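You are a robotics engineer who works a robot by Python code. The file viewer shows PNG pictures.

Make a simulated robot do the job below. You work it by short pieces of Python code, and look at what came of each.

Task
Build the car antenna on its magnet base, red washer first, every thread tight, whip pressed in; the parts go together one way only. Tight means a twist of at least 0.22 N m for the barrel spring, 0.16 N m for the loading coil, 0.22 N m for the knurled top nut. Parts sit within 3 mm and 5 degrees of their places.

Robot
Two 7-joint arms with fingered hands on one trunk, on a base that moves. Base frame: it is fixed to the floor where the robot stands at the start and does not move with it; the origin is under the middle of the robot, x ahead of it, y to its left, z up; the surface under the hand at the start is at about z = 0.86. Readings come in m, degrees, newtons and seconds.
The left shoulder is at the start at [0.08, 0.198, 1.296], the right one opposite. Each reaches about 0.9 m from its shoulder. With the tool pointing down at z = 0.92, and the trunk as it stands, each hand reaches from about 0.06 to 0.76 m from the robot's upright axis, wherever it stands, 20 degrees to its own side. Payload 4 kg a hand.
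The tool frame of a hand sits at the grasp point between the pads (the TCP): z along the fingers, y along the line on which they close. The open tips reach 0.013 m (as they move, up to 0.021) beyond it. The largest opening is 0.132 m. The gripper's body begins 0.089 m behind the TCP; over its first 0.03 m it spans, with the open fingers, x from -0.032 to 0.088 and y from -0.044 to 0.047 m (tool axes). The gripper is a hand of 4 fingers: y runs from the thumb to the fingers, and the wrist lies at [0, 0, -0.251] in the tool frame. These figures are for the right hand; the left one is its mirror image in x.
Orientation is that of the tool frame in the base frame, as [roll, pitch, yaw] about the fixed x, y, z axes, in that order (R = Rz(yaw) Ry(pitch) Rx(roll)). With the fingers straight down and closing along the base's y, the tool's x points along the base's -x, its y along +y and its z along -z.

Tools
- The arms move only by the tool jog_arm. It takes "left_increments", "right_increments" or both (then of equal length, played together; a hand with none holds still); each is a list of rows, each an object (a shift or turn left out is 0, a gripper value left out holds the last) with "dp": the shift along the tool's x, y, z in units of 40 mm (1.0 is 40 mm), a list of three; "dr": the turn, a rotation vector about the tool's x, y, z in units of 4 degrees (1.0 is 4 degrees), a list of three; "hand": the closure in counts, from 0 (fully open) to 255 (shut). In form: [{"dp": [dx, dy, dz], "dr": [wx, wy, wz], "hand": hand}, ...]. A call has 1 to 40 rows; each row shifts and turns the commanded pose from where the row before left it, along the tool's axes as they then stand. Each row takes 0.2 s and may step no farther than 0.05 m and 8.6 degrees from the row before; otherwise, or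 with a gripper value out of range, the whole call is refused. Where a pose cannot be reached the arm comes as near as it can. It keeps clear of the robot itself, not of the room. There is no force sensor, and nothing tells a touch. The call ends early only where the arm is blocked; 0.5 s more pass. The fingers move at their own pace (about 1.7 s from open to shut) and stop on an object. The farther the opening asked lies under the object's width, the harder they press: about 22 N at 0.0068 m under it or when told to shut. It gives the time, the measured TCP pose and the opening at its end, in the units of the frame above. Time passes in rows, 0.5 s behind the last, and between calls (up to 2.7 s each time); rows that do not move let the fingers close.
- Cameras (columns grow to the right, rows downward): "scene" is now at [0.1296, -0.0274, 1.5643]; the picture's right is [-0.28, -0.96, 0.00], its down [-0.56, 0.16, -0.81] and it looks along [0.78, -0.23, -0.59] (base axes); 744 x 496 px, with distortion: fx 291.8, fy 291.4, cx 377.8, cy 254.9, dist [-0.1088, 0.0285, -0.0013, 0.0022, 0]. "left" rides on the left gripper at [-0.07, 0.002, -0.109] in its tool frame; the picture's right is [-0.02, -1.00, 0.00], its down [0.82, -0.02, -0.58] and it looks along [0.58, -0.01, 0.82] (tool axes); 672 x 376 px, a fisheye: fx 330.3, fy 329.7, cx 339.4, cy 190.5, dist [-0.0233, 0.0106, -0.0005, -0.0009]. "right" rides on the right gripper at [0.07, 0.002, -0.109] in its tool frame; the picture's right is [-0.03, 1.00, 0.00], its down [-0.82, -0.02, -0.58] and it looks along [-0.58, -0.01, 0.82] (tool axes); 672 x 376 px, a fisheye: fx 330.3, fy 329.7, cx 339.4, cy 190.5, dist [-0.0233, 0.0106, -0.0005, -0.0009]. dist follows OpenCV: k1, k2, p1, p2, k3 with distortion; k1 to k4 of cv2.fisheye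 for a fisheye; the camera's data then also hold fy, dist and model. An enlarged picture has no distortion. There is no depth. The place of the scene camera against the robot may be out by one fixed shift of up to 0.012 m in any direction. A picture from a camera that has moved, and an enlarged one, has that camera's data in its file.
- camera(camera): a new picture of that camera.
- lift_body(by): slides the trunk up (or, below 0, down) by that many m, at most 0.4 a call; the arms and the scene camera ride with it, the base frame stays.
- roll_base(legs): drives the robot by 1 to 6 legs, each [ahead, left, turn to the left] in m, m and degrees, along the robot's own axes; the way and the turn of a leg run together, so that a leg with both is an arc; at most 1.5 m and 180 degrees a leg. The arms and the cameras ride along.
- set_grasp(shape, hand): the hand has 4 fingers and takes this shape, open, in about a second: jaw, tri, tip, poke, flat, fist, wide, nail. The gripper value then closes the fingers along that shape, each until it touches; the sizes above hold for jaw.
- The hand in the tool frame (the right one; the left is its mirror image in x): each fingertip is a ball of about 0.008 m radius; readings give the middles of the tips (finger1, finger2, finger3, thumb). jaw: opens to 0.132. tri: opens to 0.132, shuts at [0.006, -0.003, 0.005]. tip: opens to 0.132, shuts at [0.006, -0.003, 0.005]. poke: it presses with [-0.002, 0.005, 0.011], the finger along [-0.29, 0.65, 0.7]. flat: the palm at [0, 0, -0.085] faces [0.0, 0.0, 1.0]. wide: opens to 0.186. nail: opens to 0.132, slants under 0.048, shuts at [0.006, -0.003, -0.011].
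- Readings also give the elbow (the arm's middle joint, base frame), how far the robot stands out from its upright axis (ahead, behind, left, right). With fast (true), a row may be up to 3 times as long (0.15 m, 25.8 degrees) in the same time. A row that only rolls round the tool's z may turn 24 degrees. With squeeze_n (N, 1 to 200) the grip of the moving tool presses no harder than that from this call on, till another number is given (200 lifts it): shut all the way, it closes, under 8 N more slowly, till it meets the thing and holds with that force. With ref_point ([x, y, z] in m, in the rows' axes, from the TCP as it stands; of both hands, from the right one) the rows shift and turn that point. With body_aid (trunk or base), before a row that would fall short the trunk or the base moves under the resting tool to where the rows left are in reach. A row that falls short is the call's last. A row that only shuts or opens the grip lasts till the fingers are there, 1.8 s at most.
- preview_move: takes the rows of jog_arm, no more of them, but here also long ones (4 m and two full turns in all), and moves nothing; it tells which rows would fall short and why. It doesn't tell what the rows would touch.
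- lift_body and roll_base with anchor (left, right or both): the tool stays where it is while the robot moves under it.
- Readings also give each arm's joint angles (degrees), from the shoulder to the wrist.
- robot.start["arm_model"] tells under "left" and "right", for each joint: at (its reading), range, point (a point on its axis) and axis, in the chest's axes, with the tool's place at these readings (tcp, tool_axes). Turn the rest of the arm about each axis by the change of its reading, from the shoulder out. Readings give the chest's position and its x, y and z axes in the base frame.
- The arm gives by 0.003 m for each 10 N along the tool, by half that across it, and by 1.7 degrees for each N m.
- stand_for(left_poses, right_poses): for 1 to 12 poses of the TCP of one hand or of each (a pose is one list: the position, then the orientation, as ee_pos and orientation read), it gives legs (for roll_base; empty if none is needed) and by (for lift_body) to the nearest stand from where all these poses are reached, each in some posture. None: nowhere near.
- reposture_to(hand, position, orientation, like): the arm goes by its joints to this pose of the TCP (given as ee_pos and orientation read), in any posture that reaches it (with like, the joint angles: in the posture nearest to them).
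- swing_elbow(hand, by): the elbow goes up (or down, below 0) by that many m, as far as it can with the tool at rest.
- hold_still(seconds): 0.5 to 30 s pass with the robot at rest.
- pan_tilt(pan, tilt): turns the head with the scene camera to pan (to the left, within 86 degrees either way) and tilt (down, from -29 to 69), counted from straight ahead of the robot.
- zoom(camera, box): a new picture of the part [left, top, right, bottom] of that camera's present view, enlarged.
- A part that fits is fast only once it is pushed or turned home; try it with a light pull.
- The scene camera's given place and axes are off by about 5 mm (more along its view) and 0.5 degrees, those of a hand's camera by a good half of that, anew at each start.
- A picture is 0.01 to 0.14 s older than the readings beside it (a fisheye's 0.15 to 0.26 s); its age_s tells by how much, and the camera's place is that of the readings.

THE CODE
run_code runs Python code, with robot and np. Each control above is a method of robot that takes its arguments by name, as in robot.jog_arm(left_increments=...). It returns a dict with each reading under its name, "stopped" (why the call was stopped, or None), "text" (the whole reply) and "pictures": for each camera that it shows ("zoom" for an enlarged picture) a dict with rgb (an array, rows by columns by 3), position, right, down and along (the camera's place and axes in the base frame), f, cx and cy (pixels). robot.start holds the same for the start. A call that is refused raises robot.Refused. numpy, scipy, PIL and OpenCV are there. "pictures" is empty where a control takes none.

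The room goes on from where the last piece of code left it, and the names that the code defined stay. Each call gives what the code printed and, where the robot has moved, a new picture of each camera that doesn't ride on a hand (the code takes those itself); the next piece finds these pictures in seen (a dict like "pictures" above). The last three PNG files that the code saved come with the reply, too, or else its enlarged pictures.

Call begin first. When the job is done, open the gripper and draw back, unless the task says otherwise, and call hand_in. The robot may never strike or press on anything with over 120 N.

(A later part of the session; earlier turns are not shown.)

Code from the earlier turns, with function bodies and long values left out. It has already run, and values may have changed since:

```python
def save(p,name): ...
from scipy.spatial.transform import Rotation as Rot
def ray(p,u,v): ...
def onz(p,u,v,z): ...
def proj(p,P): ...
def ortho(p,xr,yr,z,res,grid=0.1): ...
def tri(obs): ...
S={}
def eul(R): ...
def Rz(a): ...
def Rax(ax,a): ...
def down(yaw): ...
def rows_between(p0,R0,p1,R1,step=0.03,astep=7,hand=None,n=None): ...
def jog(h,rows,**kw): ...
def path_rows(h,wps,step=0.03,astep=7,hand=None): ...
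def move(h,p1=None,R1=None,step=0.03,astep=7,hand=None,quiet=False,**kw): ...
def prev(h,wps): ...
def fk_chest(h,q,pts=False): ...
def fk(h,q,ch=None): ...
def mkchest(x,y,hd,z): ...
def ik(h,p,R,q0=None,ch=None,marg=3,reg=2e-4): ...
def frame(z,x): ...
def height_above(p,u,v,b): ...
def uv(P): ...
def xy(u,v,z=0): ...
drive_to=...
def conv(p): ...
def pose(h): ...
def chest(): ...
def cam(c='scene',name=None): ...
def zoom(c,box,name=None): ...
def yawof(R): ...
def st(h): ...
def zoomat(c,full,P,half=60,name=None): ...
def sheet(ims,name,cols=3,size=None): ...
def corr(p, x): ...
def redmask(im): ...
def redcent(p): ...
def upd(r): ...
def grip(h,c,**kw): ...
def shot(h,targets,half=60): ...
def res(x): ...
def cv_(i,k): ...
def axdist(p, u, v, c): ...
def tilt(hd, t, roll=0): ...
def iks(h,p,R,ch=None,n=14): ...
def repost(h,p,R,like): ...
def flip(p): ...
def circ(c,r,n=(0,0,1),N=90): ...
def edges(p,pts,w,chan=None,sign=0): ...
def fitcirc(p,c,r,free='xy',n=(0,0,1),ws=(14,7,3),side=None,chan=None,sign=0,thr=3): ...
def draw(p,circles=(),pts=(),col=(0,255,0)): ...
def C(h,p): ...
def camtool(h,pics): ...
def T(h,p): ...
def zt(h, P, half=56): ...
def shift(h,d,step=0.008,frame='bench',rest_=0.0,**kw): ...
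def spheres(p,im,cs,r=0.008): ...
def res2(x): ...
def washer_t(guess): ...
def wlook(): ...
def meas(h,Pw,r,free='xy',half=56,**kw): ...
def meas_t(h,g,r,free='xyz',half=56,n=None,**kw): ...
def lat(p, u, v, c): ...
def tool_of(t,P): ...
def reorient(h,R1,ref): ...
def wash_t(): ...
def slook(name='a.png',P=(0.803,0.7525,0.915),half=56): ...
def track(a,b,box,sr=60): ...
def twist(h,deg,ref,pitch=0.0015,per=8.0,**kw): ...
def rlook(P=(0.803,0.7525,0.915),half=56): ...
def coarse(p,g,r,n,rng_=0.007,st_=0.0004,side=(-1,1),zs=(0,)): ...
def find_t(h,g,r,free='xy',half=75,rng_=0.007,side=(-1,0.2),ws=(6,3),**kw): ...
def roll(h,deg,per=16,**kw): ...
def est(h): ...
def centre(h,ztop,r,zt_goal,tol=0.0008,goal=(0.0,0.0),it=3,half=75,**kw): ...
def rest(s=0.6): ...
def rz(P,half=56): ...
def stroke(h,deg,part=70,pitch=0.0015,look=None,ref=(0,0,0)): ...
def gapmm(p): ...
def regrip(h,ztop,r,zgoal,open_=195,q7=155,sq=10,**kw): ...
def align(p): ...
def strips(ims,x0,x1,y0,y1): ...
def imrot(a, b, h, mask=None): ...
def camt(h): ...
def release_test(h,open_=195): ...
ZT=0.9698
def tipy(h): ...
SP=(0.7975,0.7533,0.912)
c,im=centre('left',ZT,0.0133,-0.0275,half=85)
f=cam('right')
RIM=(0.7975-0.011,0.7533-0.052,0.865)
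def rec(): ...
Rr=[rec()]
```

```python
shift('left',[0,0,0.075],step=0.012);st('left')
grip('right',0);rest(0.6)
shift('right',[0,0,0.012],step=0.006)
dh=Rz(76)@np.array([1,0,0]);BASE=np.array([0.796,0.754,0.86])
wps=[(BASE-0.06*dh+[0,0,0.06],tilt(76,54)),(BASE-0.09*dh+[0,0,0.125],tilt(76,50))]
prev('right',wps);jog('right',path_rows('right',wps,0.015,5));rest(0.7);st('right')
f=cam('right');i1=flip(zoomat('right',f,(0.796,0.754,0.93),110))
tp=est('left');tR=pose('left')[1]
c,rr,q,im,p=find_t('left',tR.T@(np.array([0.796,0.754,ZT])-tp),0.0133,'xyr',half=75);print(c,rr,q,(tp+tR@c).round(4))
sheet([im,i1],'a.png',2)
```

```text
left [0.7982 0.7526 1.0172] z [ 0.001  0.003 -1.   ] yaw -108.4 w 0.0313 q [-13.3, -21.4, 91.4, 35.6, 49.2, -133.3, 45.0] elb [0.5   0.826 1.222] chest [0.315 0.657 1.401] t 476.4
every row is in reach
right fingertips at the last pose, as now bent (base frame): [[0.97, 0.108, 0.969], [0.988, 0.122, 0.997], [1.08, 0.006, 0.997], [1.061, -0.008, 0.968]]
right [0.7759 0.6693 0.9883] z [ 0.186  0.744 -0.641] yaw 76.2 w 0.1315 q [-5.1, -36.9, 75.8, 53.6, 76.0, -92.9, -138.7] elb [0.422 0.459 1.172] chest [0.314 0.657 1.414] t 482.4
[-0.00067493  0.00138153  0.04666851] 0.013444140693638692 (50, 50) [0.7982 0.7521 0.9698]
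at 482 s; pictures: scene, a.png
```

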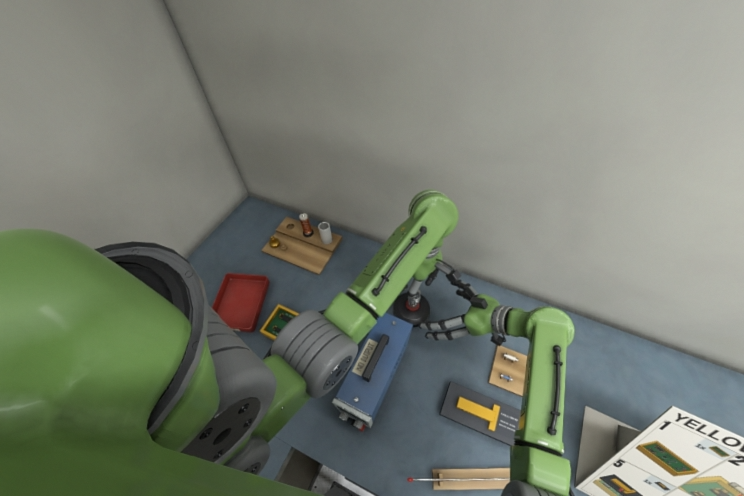

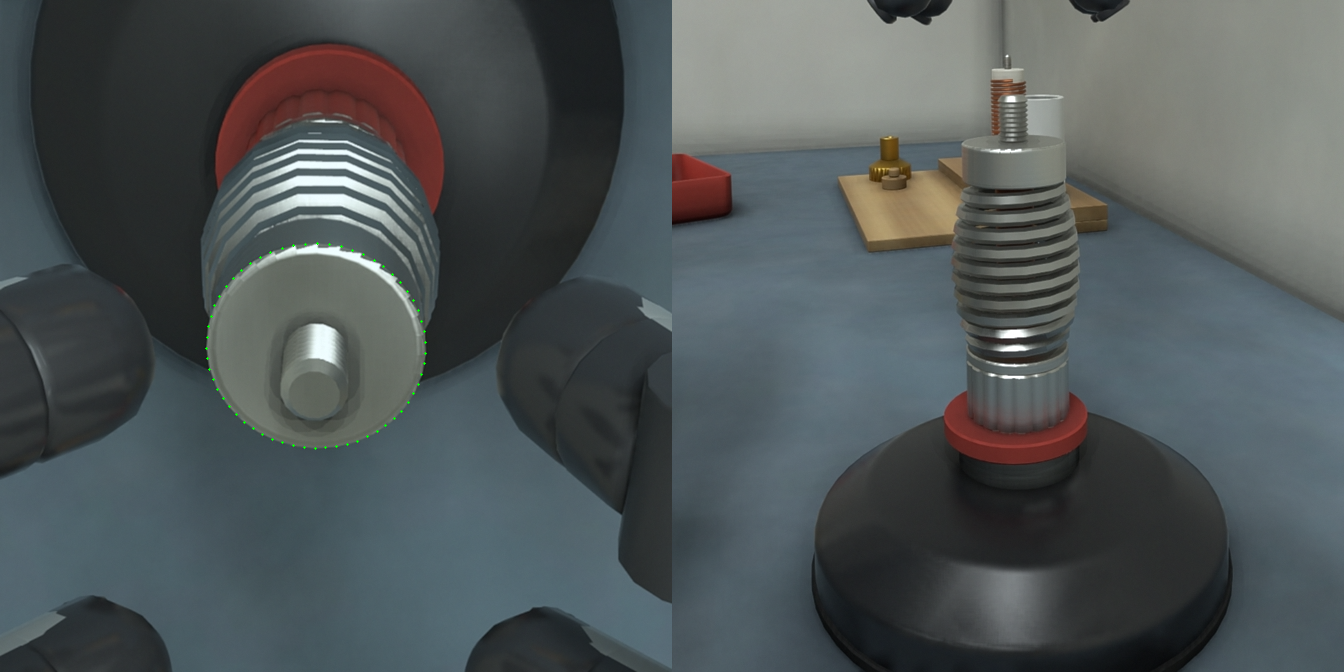

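```python
BASE=np.array([0.798,0.7525,0.86])
wps=[((0.80,0.80,1.04),None),((0.80,1.0,1.04),down(-160)),((0.85,1.16,1.03),down(-180))]
jog('left',path_rows('left',wps,0.025,8));st('left')
upd(robot.lift_body(by=-0.07,anchor='both'));st('left');st('right')
r=prev('left',[((0.9125,1.1765,1.01),down(-180)),((0.9125,1.1765,0.935),down(-180))])
print(ik('left',np.array((0.9125,1.1765,0.935)),down(-180)))
```

```text
left [0.8458 1.1619 1.0283] z [ 0.    -0.002 -1.   ] yaw -179.5 w 0.0312 q [35.2, 25.0, 44.4, 35.6, 48.6, -132.5, -75.3] elb [0.594 0.99  1.239] chest [0.315 0.658 1.413] t 487.0
left [0.8467 1.1619 1.0285] z [ 0.    -0.002 -1.   ] yaw -179.5 w 0.0312 q [35.2, 25.8, 46.9, 35.9, 53.3, -139.1, -70.6] elb [0.598 0.991 1.218] chest [0.314 0.658 1.386] t 489.6
right [0.7758 0.6719 0.9878] z [ 0.186  0.744 -0.641] yaw 76.2 w 0.1315 q [-5.0, -37.9, 77.3, 58.1, 77.2, -97.3, -133.1] elb [0.422 0.46  1.144] chest [0.314 0.658 1.386] t 489.6
every row is in reach
left fingertips at the last pose, as now bent (base frame): [[1.413, 0.364, 0.931], [1.442, 0.342, 0.931], [1.47, 0.379, 0.931], [1.441, 0.402, 0.931]]
(array([  32.71102824,   59.93617227,    2.3046604 ,   21.57815521,
         31.17067902, -100.91662605,  -90.67209399]), np.float64(5.899929963240388e-07), np.float64(0.00017484116772577198))
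at 490 s; pictures: scene
```

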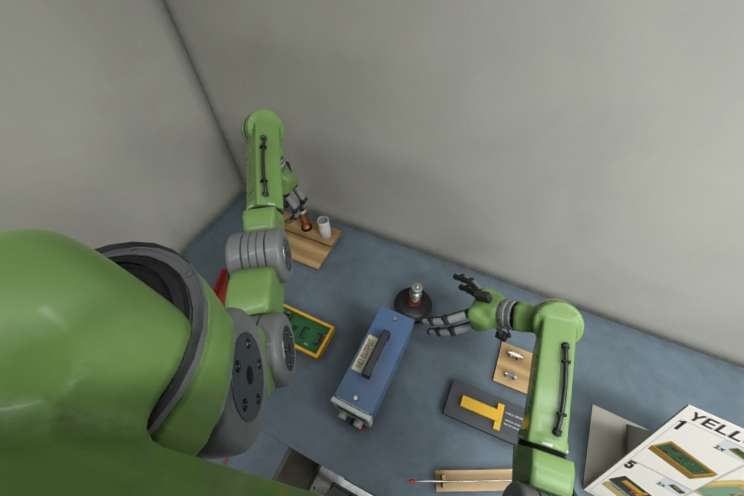

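```python
move('left',(0.912,1.1765,1.005),down(-180),step=0.015)
upd(robot.lift_body(by=-0.04,anchor='both'));grip('left',200);rest(0.6);st('left')
GOAL=(0.0008,-0.0002)
c,im0=centre('left',0.9627,0.0125,0.02,goal=GOAL,it=2)
if c is not None:
    shift('left',[c[0]-GOAL[0],c[1]-GOAL[1],c[2]+0.010],frame='tool',step=0.006,rest_=0.7)
    c,im=centre('left',0.9627,0.0125,-0.0275,goal=GOAL,half=85)
    st('left');print(S['stands out'])
    sheet([im,cam('left')],'a.png',2)
```

```text
left [0.9122 1.1762 1.0052] z [-0.002 -0.003 -1.   ] yaw 179.9 w 0.0312 q [32.9, 50.8, 19.9, 26.2, 40.7, -119.6, -81.5] elb [0.648 1.014 1.259] chest [0.316 0.659 1.386] t 491.2
left [0.9127 1.1775 1.0049] z [-0.    -0.002 -1.   ] yaw 179.9 w 0.0282 q [32.9, 51.1, 21.8, 28.9, 45.2, -127.2, -77.0] elb [0.651 1.014 1.231] chest [0.314 0.658 1.352] t 493.8
  centre [ 0.2  1.1 22.2] 12.49 (50, 50)
  centre [1.9 0.2 1.1] 12.48 (51, 51)
  centre [-0.9 -0.3 17.2] 12.48 (47, 51)
  centre [0.4 1.3 0.3] 12.37 (36, 43)
  centre [-0.4 -0.1 -0.4] 12.36 (36, 40)
left [0.9135 1.1756 0.9354] z [-0.    -0.003 -1.   ] yaw 179.9 w 0.0282 q [32.8, 53.0, 11.5, 29.2, 38.1, -114.8, -84.0] elb [0.647 1.014 1.206] chest [0.314 0.658 1.345] t 501.8
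[0.644, 0.275, 0.59, 0.275]
at 502 s; pictures: scene, a.png
```

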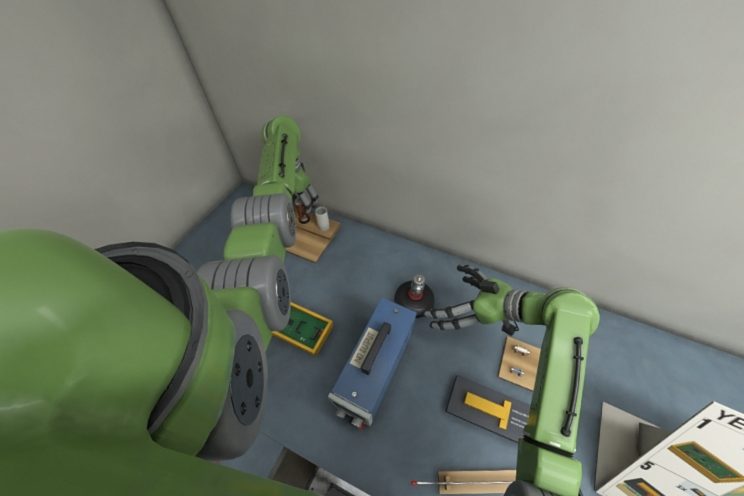

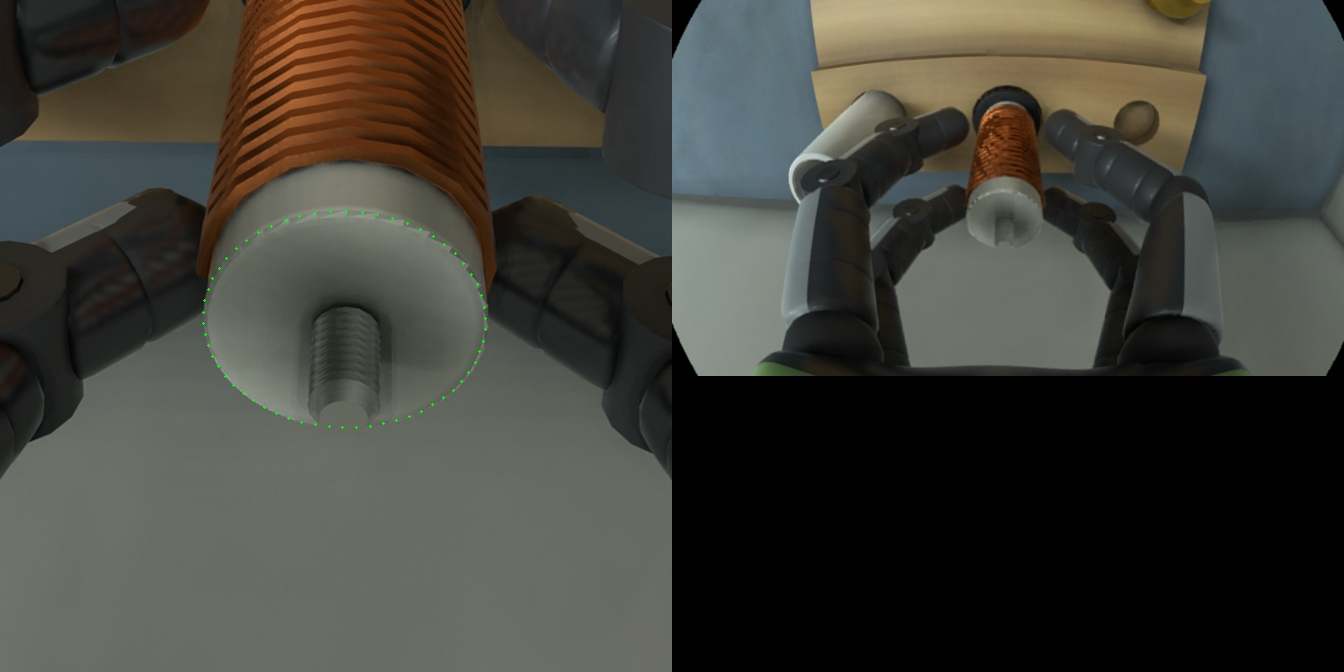

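```python
grip('left',255,squeeze_n=12);rest(0.8);print(S['left_fingertips'])
c0,rr,q,im0,p=find_t('left',c,0.0124,'xyr',half=85,rng_=0.004);print(c0,rr,q)
shift('left',[0,0,0.014],step=0.003);shift('left',[0,0,0.01],step=0.005,rest_=0.8);st('left');print(S['left_fingertips'])
c1,rr,q,im,p=find_t('left',c0,0.0124,'xyr',half=110,rng_=0.004);print(c1,rr,q)
f=cam('right');i1=flip(zoomat('right',f,(0.9125,1.1765,0.94),40))
sheet([im,i1],'a.png',2)
```

```text
[[-0.0182, 0.0078, 0.0036], [0.0179, 0.006, 0.0045], [0.0178, -0.0064, 0.0041], [-0.0192, -0.0062, 0.0038]]
[ 0.00109169 -0.00034452 -0.02793738] 0.012655894264241027 (38, 43)
left [0.9126 1.175  0.9586] z [-0.    -0.003 -1.   ] yaw 179.9 w 0.0017 q [32.7, 51.4, 16.1, 29.8, 40.9, -120.0, -81.1] elb [0.651 1.01  1.207] chest [0.314 0.659 1.345] t 507.0
[[-0.0174, 0.0078, 0.0031], [0.0179, 0.006, 0.0045], [0.0178, -0.0064, 0.0041], [-0.0189, -0.0045, 0.0036]]
[ 0.00135153 -0.00044736 -0.02793738] 0.012702912185124891 (43, 48)
at 507 s; pictures: scene, a.png
```

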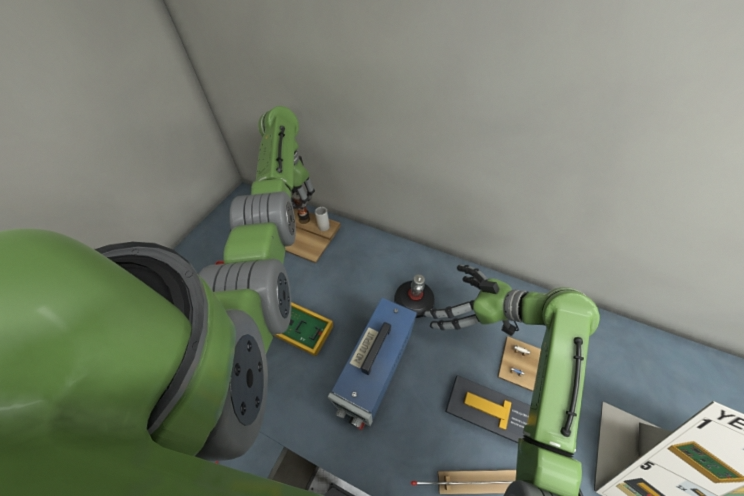

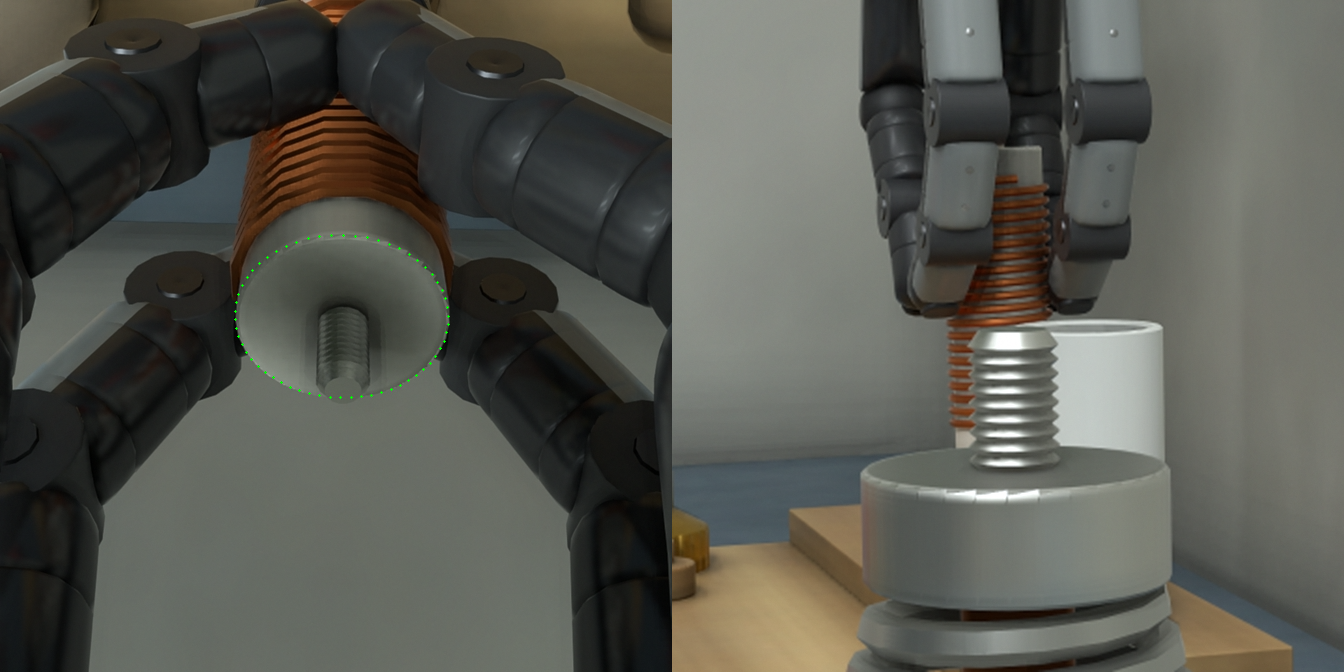

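```python
CC=c1.copy()
wps=[((0.905,1.178,0.995),None),((0.82,1.17,1.01),None),((0.80,1.08,1.02),down(-160))]
jog('left',path_rows('left',wps,0.015,7));st('left')
upd(robot.lift_body(by=0.09,anchor='both'));st('left')
drive_to(0.265,0.655,None,anchor='both');st('left');st('right')
wps=[((0.80,0.95,1.07),down(-110)),((0.798,0.7525,1.065),down(-105))]
r=prev('left',wps)
if 'every row' in r['text']:
    jog('left',path_rows('left',wps,0.02,7));rest(0.8);st('left')
    Q1=rz((0.798,0.7525,1.02),100);t1=(est('left'),pose('left')[1])
    move('left',(0.798,0.7525,1.065),down(-14),astep=8);rest(0.8)
    Q2=rz((0.798,0.7525,1.02),100);t2=(est('left'),pose('left')[1])
    sheet([Q1,Q2],'a.png',2)
```

```text
left [0.8018 1.0801 1.0196] z [-0.001  0.007 -1.   ] yaw -159.8 w 0.0014 q [29.7, -1.5, 80.0, 34.6, 59.8, -148.1, -38.8] elb [0.541 0.936 1.188] chest [0.314 0.658 1.352] t 510.8
left [0.801  1.0787 1.0187] z [-0.001  0.007 -1.   ] yaw -160.0 w 0.0014 q [29.8, -2.9, 77.2, 35.8, 55.1, -142.0, -43.7] elb [0.536 0.931 1.2  ] chest [0.315 0.657 1.379] t 513.3
robot 0.6098 0.3562 -38.9 [0.264 0.655]
left [0.802  1.0792 1.0189] z [ 0.001  0.008 -1.   ] yaw -160.1 w 0.0014 q [27.3, 11.3, 66.5, 29.8, 51.4, -137.0, -44.8] elb [0.527 0.939 1.212] chest [0.266 0.656 1.378] t 515.5
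right [0.7771 0.6714 0.9867] z [ 0.187  0.744 -0.641] yaw 76.1 w 0.1315 q [-4.9, -23.9, 72.2, 50.2, 77.6, -98.3, -132.1] elb [0.423 0.464 1.138] chest [0.266 0.656 1.378] t 515.5
every row is in reach
left fingertips at the last pose, as now bent (base frame): [[1.084, 0.088, 1.061], [1.111, 0.111, 1.06], [1.104, 0.121, 1.06], [1.075, 0.098, 1.06]]
left [0.8008 0.7497 1.0651] z [ 0. -0. -1.] yaw -104.6 w 0.0011 q [-11.6, -0.5, 91.4, 21.3, 59.0, -146.4, 56.7] elb [0.509 0.814 1.236] chest [0.266 0.656 1.364] t 520.5
left [0.7969 0.7567 1.0654] z [-0.006 -0.002 -1.   ] yaw -14.5 w 0.0011 q [-11.0, -0.9, 96.5, 15.4, 57.5, -144.6, 144.8] elb [0.503 0.819 1.242] chest [0.266 0.655 1.358] t 524.0
at 525 s; pictures: scene, a.png
```

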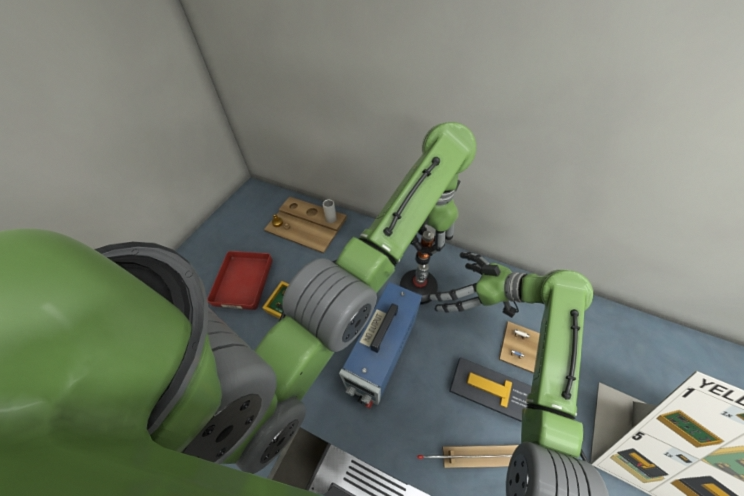

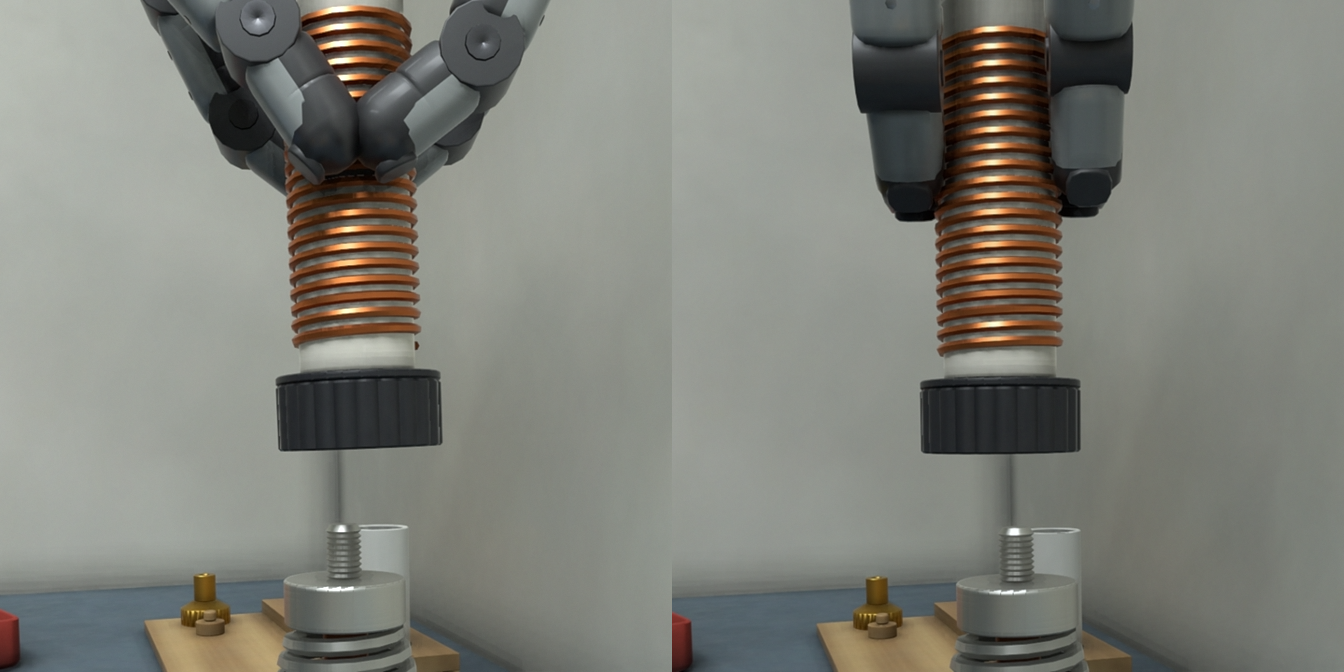

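```python
def axis_report(Q,t,pts,cxy):
    out={}
    for n,px in pts.items():
        a,z_,s_=lat(Q,*px,cxy);Pt=t[0]+t[1][:,2]*(t[0][2]-z_);out[n]=(a,z_,(Pt-cxy)@s_)
    a0=out['stud'][0]
    for n,(a,z_,tt) in out.items(): print(n,'off stud %.2f'%((a-a0)*1e3),'z %.4f'%z_,'off tool axis %.2f'%((a-a0-tt)*1e3))
    print('side dir in tool',(t[1].T@s_).round(3),'raw stud',round(a0*1e3,2))
axis_report(Q1,t1,dict(stud=(344,526),collar=(344.5,590),bot=(361,449),mid=(357,325),top=(351.5,190)),BASE)
axis_report(Q2,t2,dict(stud=(344,530),collar=(344.5,593),bot=(328.5,453),mid=(328,340),top=(327,230),top2=(322,10)),BASE)
def left_both():
    tp=est('left');tR=pose('left')[1]
    z=zt('left',(0,0,0.07),60);p=T('left',z);return p,tp,tR
p,tp,tR=left_both();g=tR.T@(np.array([BASE[0],BASE[1],ZT])-tp)
c1,rr,q,im,_=find_t('left',CC,0.0126,'xyr',half=110,rng_=0.004);print(c1,rr,q)
sheet([draw(p,[(g,0.0134),((0.0012,-0.0004,0.0675),0.018)]),im],'a.png',2)
```

```text
stud off stud 0.00 z 0.9838 off tool axis -3.13
collar off stud -0.11 z 0.9698 off tool axis -3.24
bot off stud 3.92 z 1.0004 off tool axis 0.79
mid off stud 3.44 z 1.0267 off tool axis 0.31
top off stud 2.70 z 1.0549 off tool axis -0.43
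side dir in tool [-0.001  1.     0.   ] raw stud 1.16
stud off stud 0.00 z 0.9835 off tool axis 2.47
collar off stud -0.11 z 0.9698 off tool axis 2.41
bot off stud -3.07 z 1.0002 off tool axis -0.66
mid off stud -2.77 z 1.0243 off tool axis -0.44
top off stud -2.59 z 1.0473 off tool axis -0.34
top2 off stud -2.85 z 1.0922 off tool axis -0.76
side dir in tool [-1.    -0.001 -0.003] raw stud 1.22
[ 0.00172616 -0.00035171 -0.02793738] 0.012693282260634084 (42, 48)
at 525 s; pictures: a.png
```

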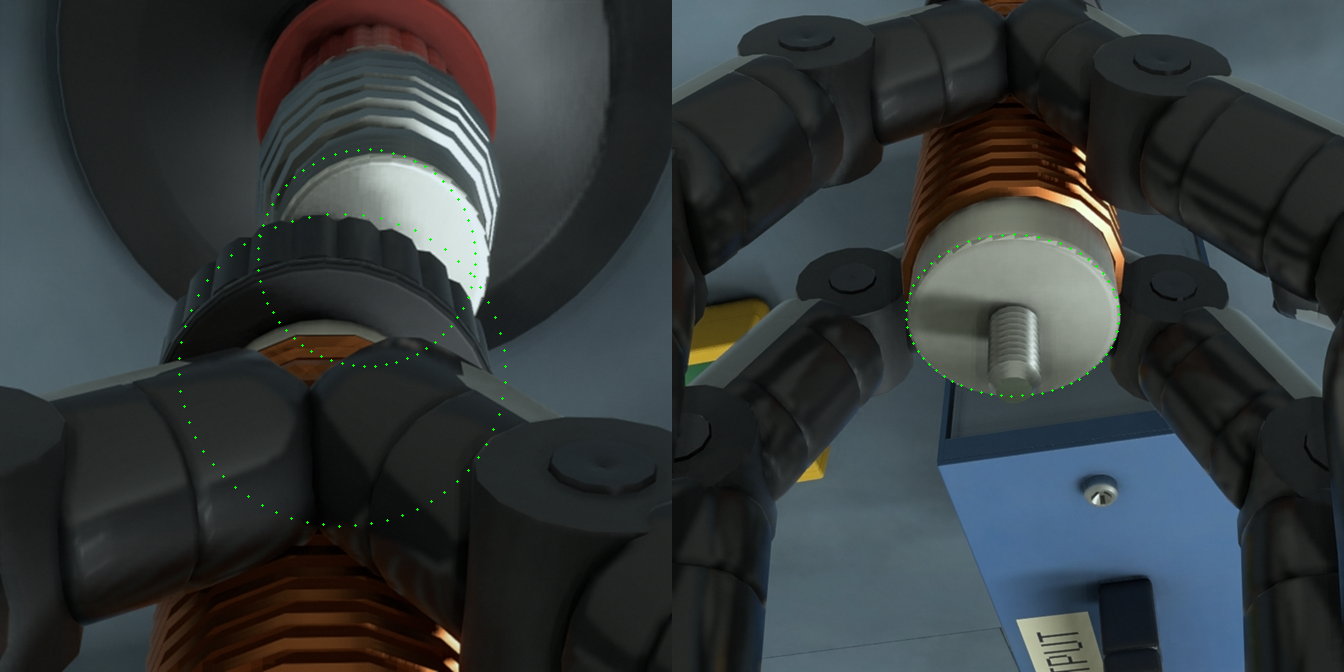

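```python
CB=np.array([0.001,0.0013,0.065]);CA=np.array([0,0.0175,1.]);CA/=np.linalg.norm(CA)
def upright(yaw,a):
    v=np.cross(a,[0,0,1.]);return down(yaw)@Rot.from_rotvec(v/np.linalg.norm(v)*np.arcsin(np.linalg.norm(v))).as_matrix() if np.linalg.norm(v)>1e-9 else down(yaw)
print(upright(-14,CA)@CA)
reorient('left',upright(-14,CA),CB);rest(0.8);st('left');print('axis',pose('left')[1]@CA)
def top_t(ztop,r,side=(0.0,1.0),half=60,cxy=None,rng_=0.007):
    tp=est('left');tR=pose('left')[1];cxy=BASE if cxy is None else cxy
    g=tR.T@(np.array([cxy[0],cxy[1],ztop])-tp)
    c,rr,q,im,p=find_t('left',g,r,'xy',half=half,side=side,rng_=rng_);return c,q,p
c,q,p=top_t(ZT,0.0134,side=(0.25,1));print(c,q)
nt=pose('left')[1].T@np.array([0,0,1.])
sheet([draw(p,[(c,0.0134,nt),(CB,0.018,CA)]),rz((0.798,0.7525,0.985),56)],'a.png',2)
```

```text
[ 3.46039487e-19 -7.52322391e-21 -1.00000000e+00]
left [0.7966 0.7565 1.0657] z [-0.    -0.016 -1.   ] yaw -13.6 w 0.0011 q [-10.6, -1.7, 96.7, 16.5, 58.2, -144.4, 145.5] elb [0.501 0.821 1.238] chest [0.266 0.655 1.358] t 526.1
axis [ 3.81430585e-03  9.16882198e-04 -9.99992305e-01]
[-0.00655273 -0.00250609  0.09668022] (24, 37)
at 526 s; pictures: scene, a.png
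```

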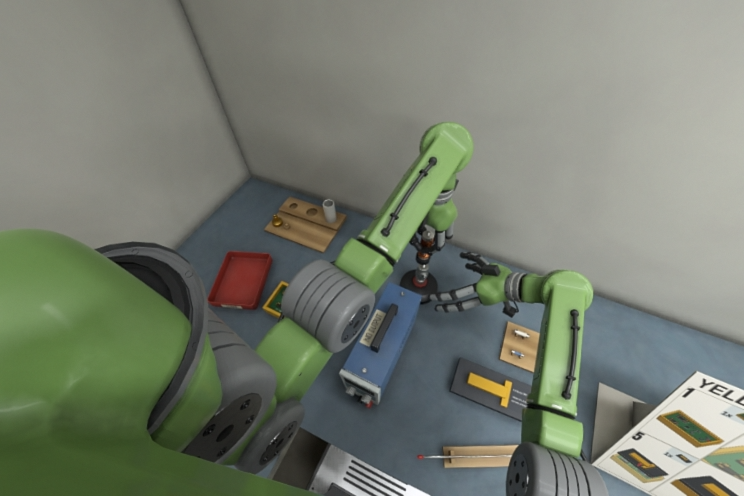

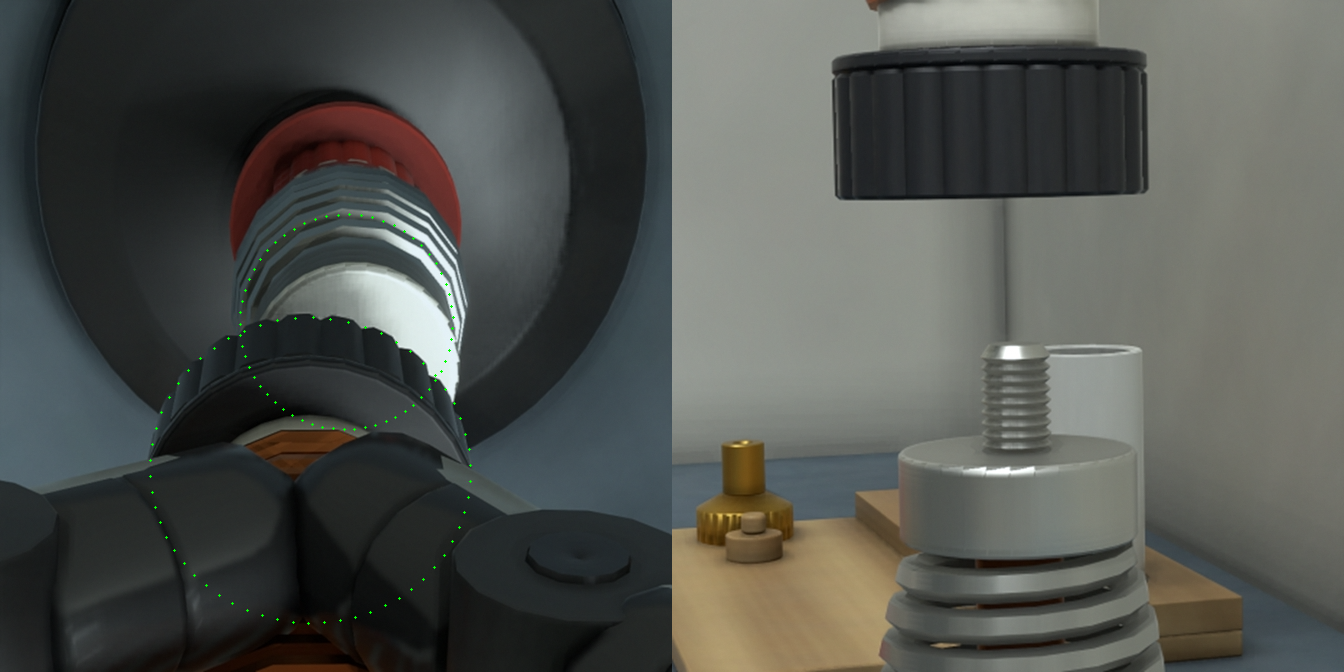

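```python
def onplane_t(p,u,v,zt_): 
    o,d=ray(p,u,v);return o+d*(zt_-o[2])/d[2]
g=onplane_t(p,354,369,c[2]);print(g)
g2,rr,q=fitcirc(p,g,0.0134,'xy',n=nt,side=(0.25,1),ws=(5,3));print(g2,q)
# stud position carried up to the coil-bottom level
gs=g2+nt*(c[2]-CB[2]);print('needed',gs-CB,'side view says x',-(1015.5-992)/8.75)
d=np.array([-0.0027,(gs-CB)[1],0])-nt*0.0125
shift('left',d,frame='tool',step=0.005,rest_=0.8);st('left')
def both(P=(0.798,0.7525,0.985),name='a.png',zt_=0.085):
    z=zt('left',(0,0,zt_),50);p=T('left',z);nt=pose('left')[1].T@np.array([0,0,1.])
    r_=rz(P,56);sheet([p,r_],name,2);return p,r_
p,r_=both()
```

```text
[-0.00108912 -0.00363823  0.09668022]
[-0.00095056 -0.00345356  0.09668022] (28, 34)
needed [-2.06114495e-03 -5.25116646e-03  4.10129327e-06] side view says x -2.6857142857142855
left [0.7988 0.7509 1.0527] z [-0.    -0.016 -1.   ] yaw -13.6 w 0.0011 q [-11.1, -1.9, 94.5, 17.8, 56.6, -142.2, 144.4] elb [0.503 0.82  1.232] chest [0.266 0.655 1.358] t 527.7
at 528 s; pictures: scene, a.png
```

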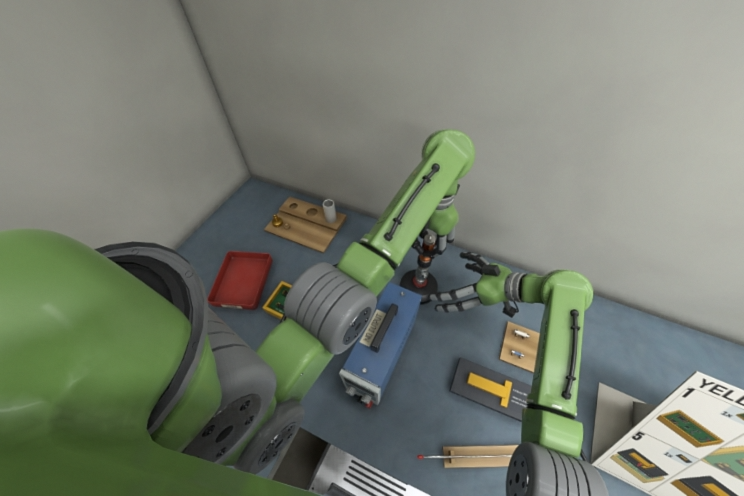

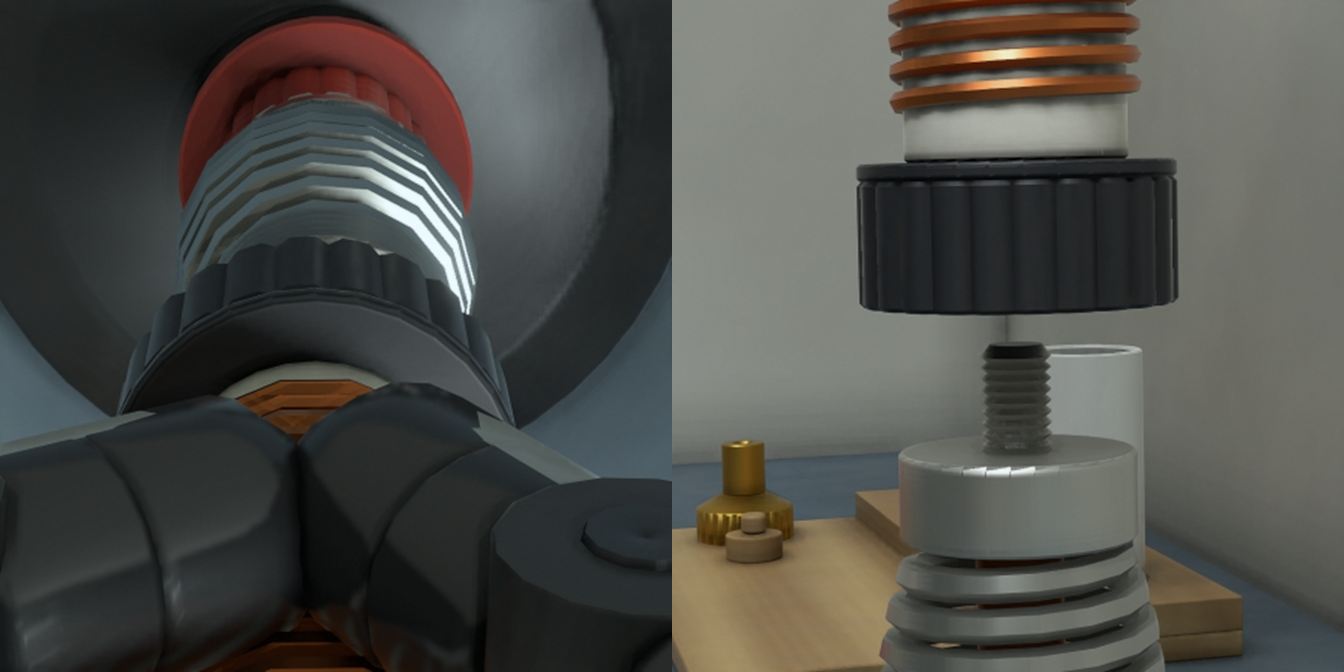

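```python
def overlay(p,B_,rb,zb,extra=()):
    nt=pose('left')[1].T@np.array([0,0,1.])
    cs=[(B_,rb,nt)]+[(B_-nt*(zb-z_),r_,nt) for z_,r_ in [(0.9698,0.0134),(0.9375,0.0168),(0.8993,0.0188),(0.8735,0.053)]+list(extra)]
    return draw(p,cs)
zb=est('left')[2]-CB[2];print(zb)
pw=T('left',zt('left',(0,0,0.12),85))
sheet([overlay(p,CB,0.018,zb),overlay(pw,CB,0.018,zb)],'a.png',2)
```

```text
0.9885394208150149
at 528 s; pictures: a.png
```

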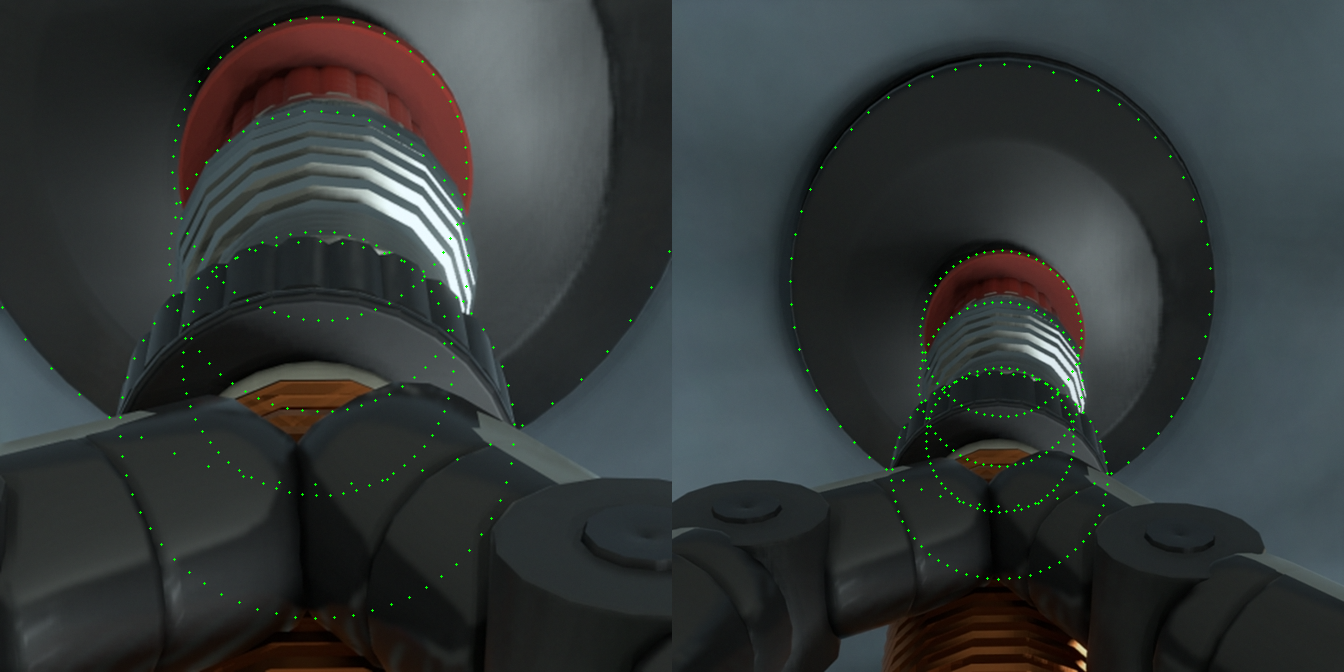

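```python
nt=pose('left')[1].T@np.array([0,0,1.])
shift('left',np.array([0.0003,-0.0007,0])-nt*0.003,frame='tool',step=0.002,rest_=0.7)
p,ref=both();ims=[overlay(p,CB,0.018,est('left')[2]-CB[2]),ref]
for k in range(3):
    shift('left',-nt*0.002,frame='tool',step=0.001,rest_=0.7);r_=rz((0.798,0.7525,0.985),56)
    d1,m1=track(ref,r_,(180,150,510,300),90);d0,m0=track(ref,r_,(220,480,470,640))
    print('coil moved mm',((d1-d0)/8.75).round(2),round(m1,2),round(m0,2),est('left').round(4))
    if (d1-d0)[1]/8.75<2*(k+1)-1.5: break
p,r_=both();ims+=[overlay(p,CB,0.018,est('left')[2]-CB[2]),r_]
sheet(ims,'a.png',2)
```

```text
coil moved mm [-0.89  1.17] 1.0 1.0 [0.7976 0.7507 1.0498]
coil moved mm [-0.11  4.78] 0.99 1.0 [0.7983 0.7504 1.0458]
coil moved mm [-1.01  7.4 ] 0.99 1.0 [0.7974 0.7503 1.044 ]
at 533 s; pictures: scene, a.png
```

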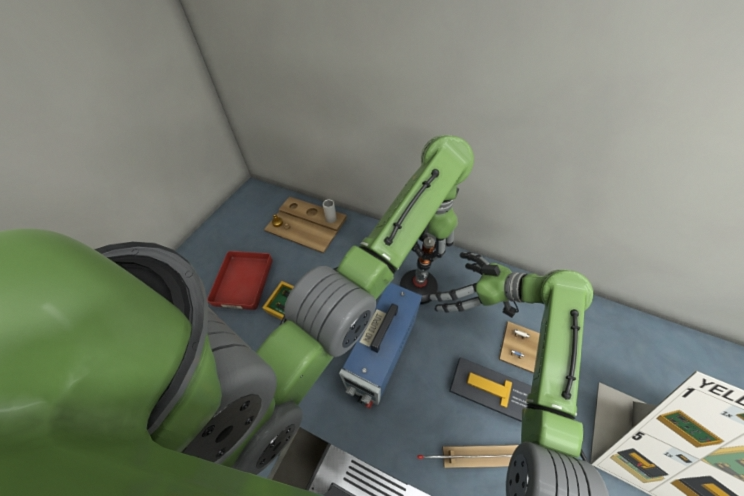

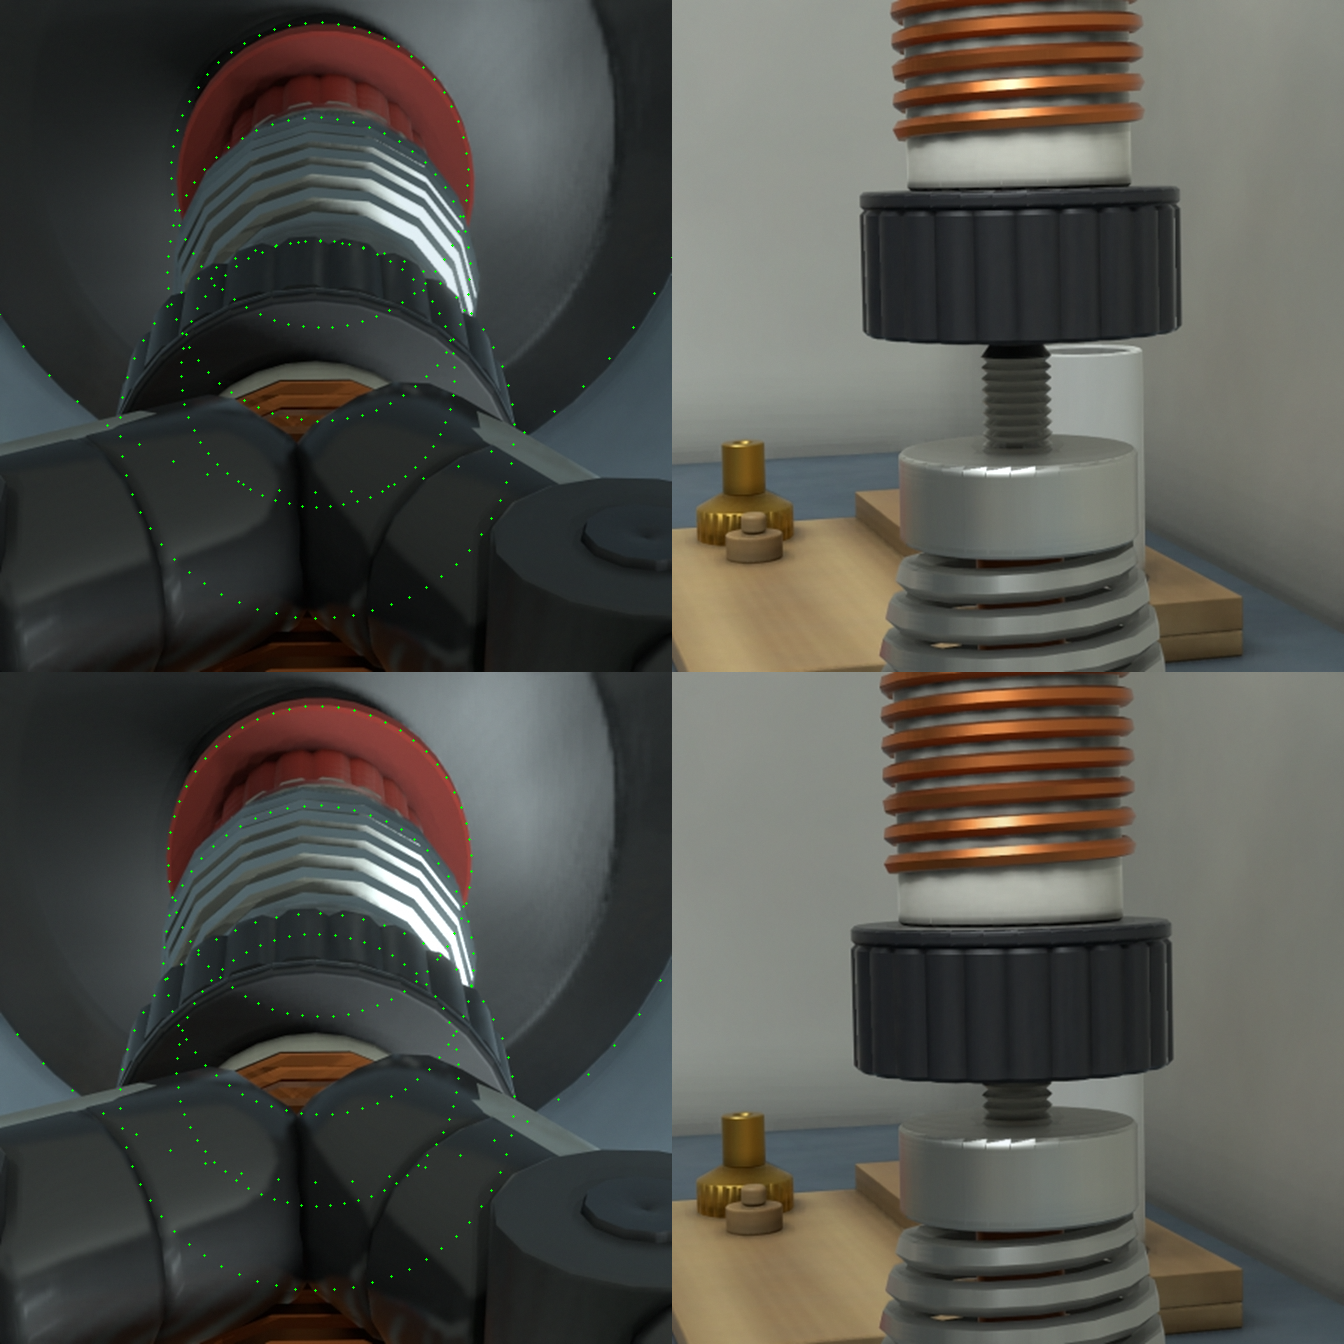

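```python
ref=r_;last=0
for k in range(4):
    shift('left',-nt*0.0015+np.array([-0.0003 if k==0 else 0,0,0]),frame='tool',step=0.001,rest_=0.7);r_=rz((0.798,0.7525,0.985),56)
    d1,m1=track(ref,r_,(180,220,510,380),70);d0,m0=track(ref,r_,(220,500,470,640))
    mv=(d1-d0)/8.75;print('coil moved mm',mv.round(2),round(m1,2),round(m0,2),est('left').round(4))
    if mv[1]<1.5*(k+1)-1.6: break
p,r_=both()
```

```text
coil moved mm [0.35 1.24] 1.0 1.0 [0.7976 0.7505 1.0422]
coil moved mm [0.27 1.22] 1.0 0.99 [0.7975 0.7501 1.042 ]
at 536 s; pictures: scene, a.png
```

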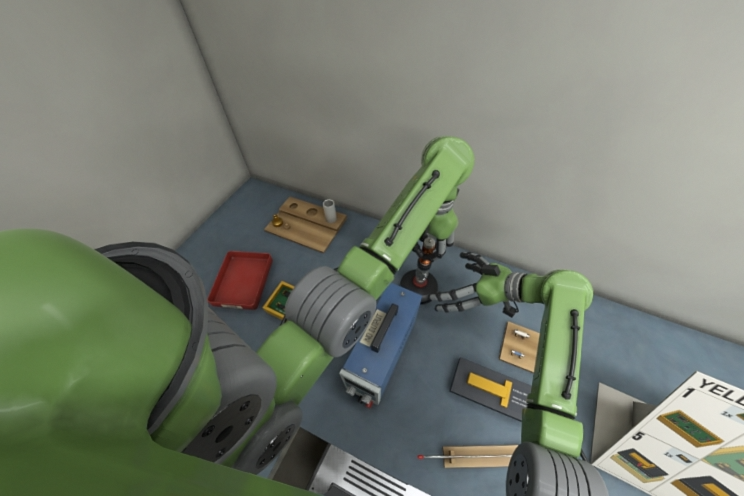

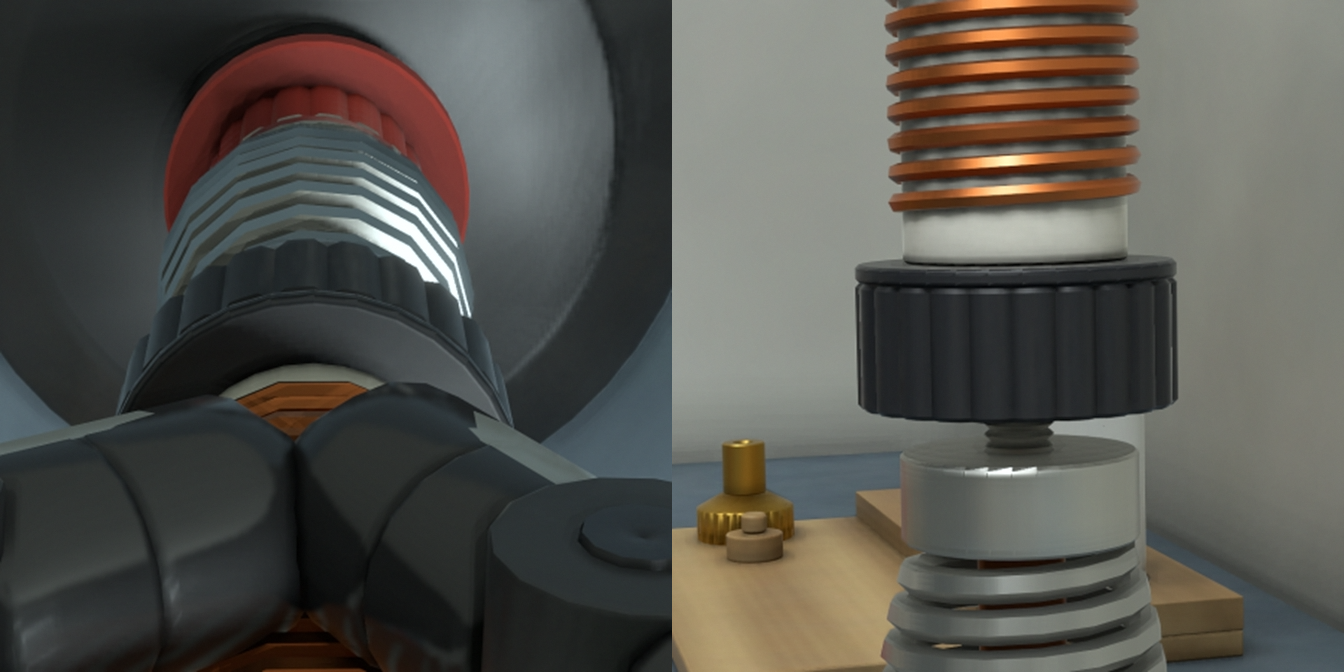

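```python
def twist_ax(h,deg,ref,ax,pitch=0.00125,per=8.0):
    n=max(1,int(np.ceil(abs(deg)/per-1e-9)))
    rows=[{'dr':(np.array(ax)*deg/n/4).tolist(),'dp':(np.array(ax)*pitch*deg/360/n/0.04).tolist()}]*n
    return jog(h,rows,ref_point=[float(x) for x in ref])
ims=[r_];ref=r_
P0=est('left')+pose('left')[1]@CB
for k in range(3):
    twist_ax('left',70,CB,CA);rest(0.6);r_=rz((0.798,0.7525,0.985),56);ims.append(r_)
    e=est('left')+pose('left')[1]@CB-P0
    d0,m0=track(ref,r_,(220,500,470,640));db,mb=track(ref,r_,(10,430,150,570))
    print('err',(e*1e3).round(1),'axis',np.degrees((pose('left')[1]@CA)[:2]).round(2),'spring vs board px',(d0-db).round(1),S['left_joint angles'],S['left_elbow'][2])
    if np.hypot(e[0],e[1])>0.0015: shift('left',[-0.7*e[0],-0.7*e[1],0])
sheet(ims,'a.png',2,size=560)
```

```text
err [0.7 1.3 0.2] axis [0.4  0.04] spring vs board px [-1.1 -0.1] [-11.7, -1.0, 85.0, 29.2, 62.4, -150.5, 81.0] 1.2072
err [ 1.   0.2 -0.3] axis [0.27 0.13] spring vs board px [-4.7 -1.9] [-12.3, -1.3, 81.4, 34.2, 62.9, -152.5, 12.8] 1.2
err [ 2.2 -2.3 -1.3] axis [ 0.22 -0.35] spring vs board px [-4.1 -2.2] [-12.2, -3.0, 79.6, 37.8, 60.9, -149.9, -59.4] 1.2017
at 545 s; pictures: scene, a.png
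```

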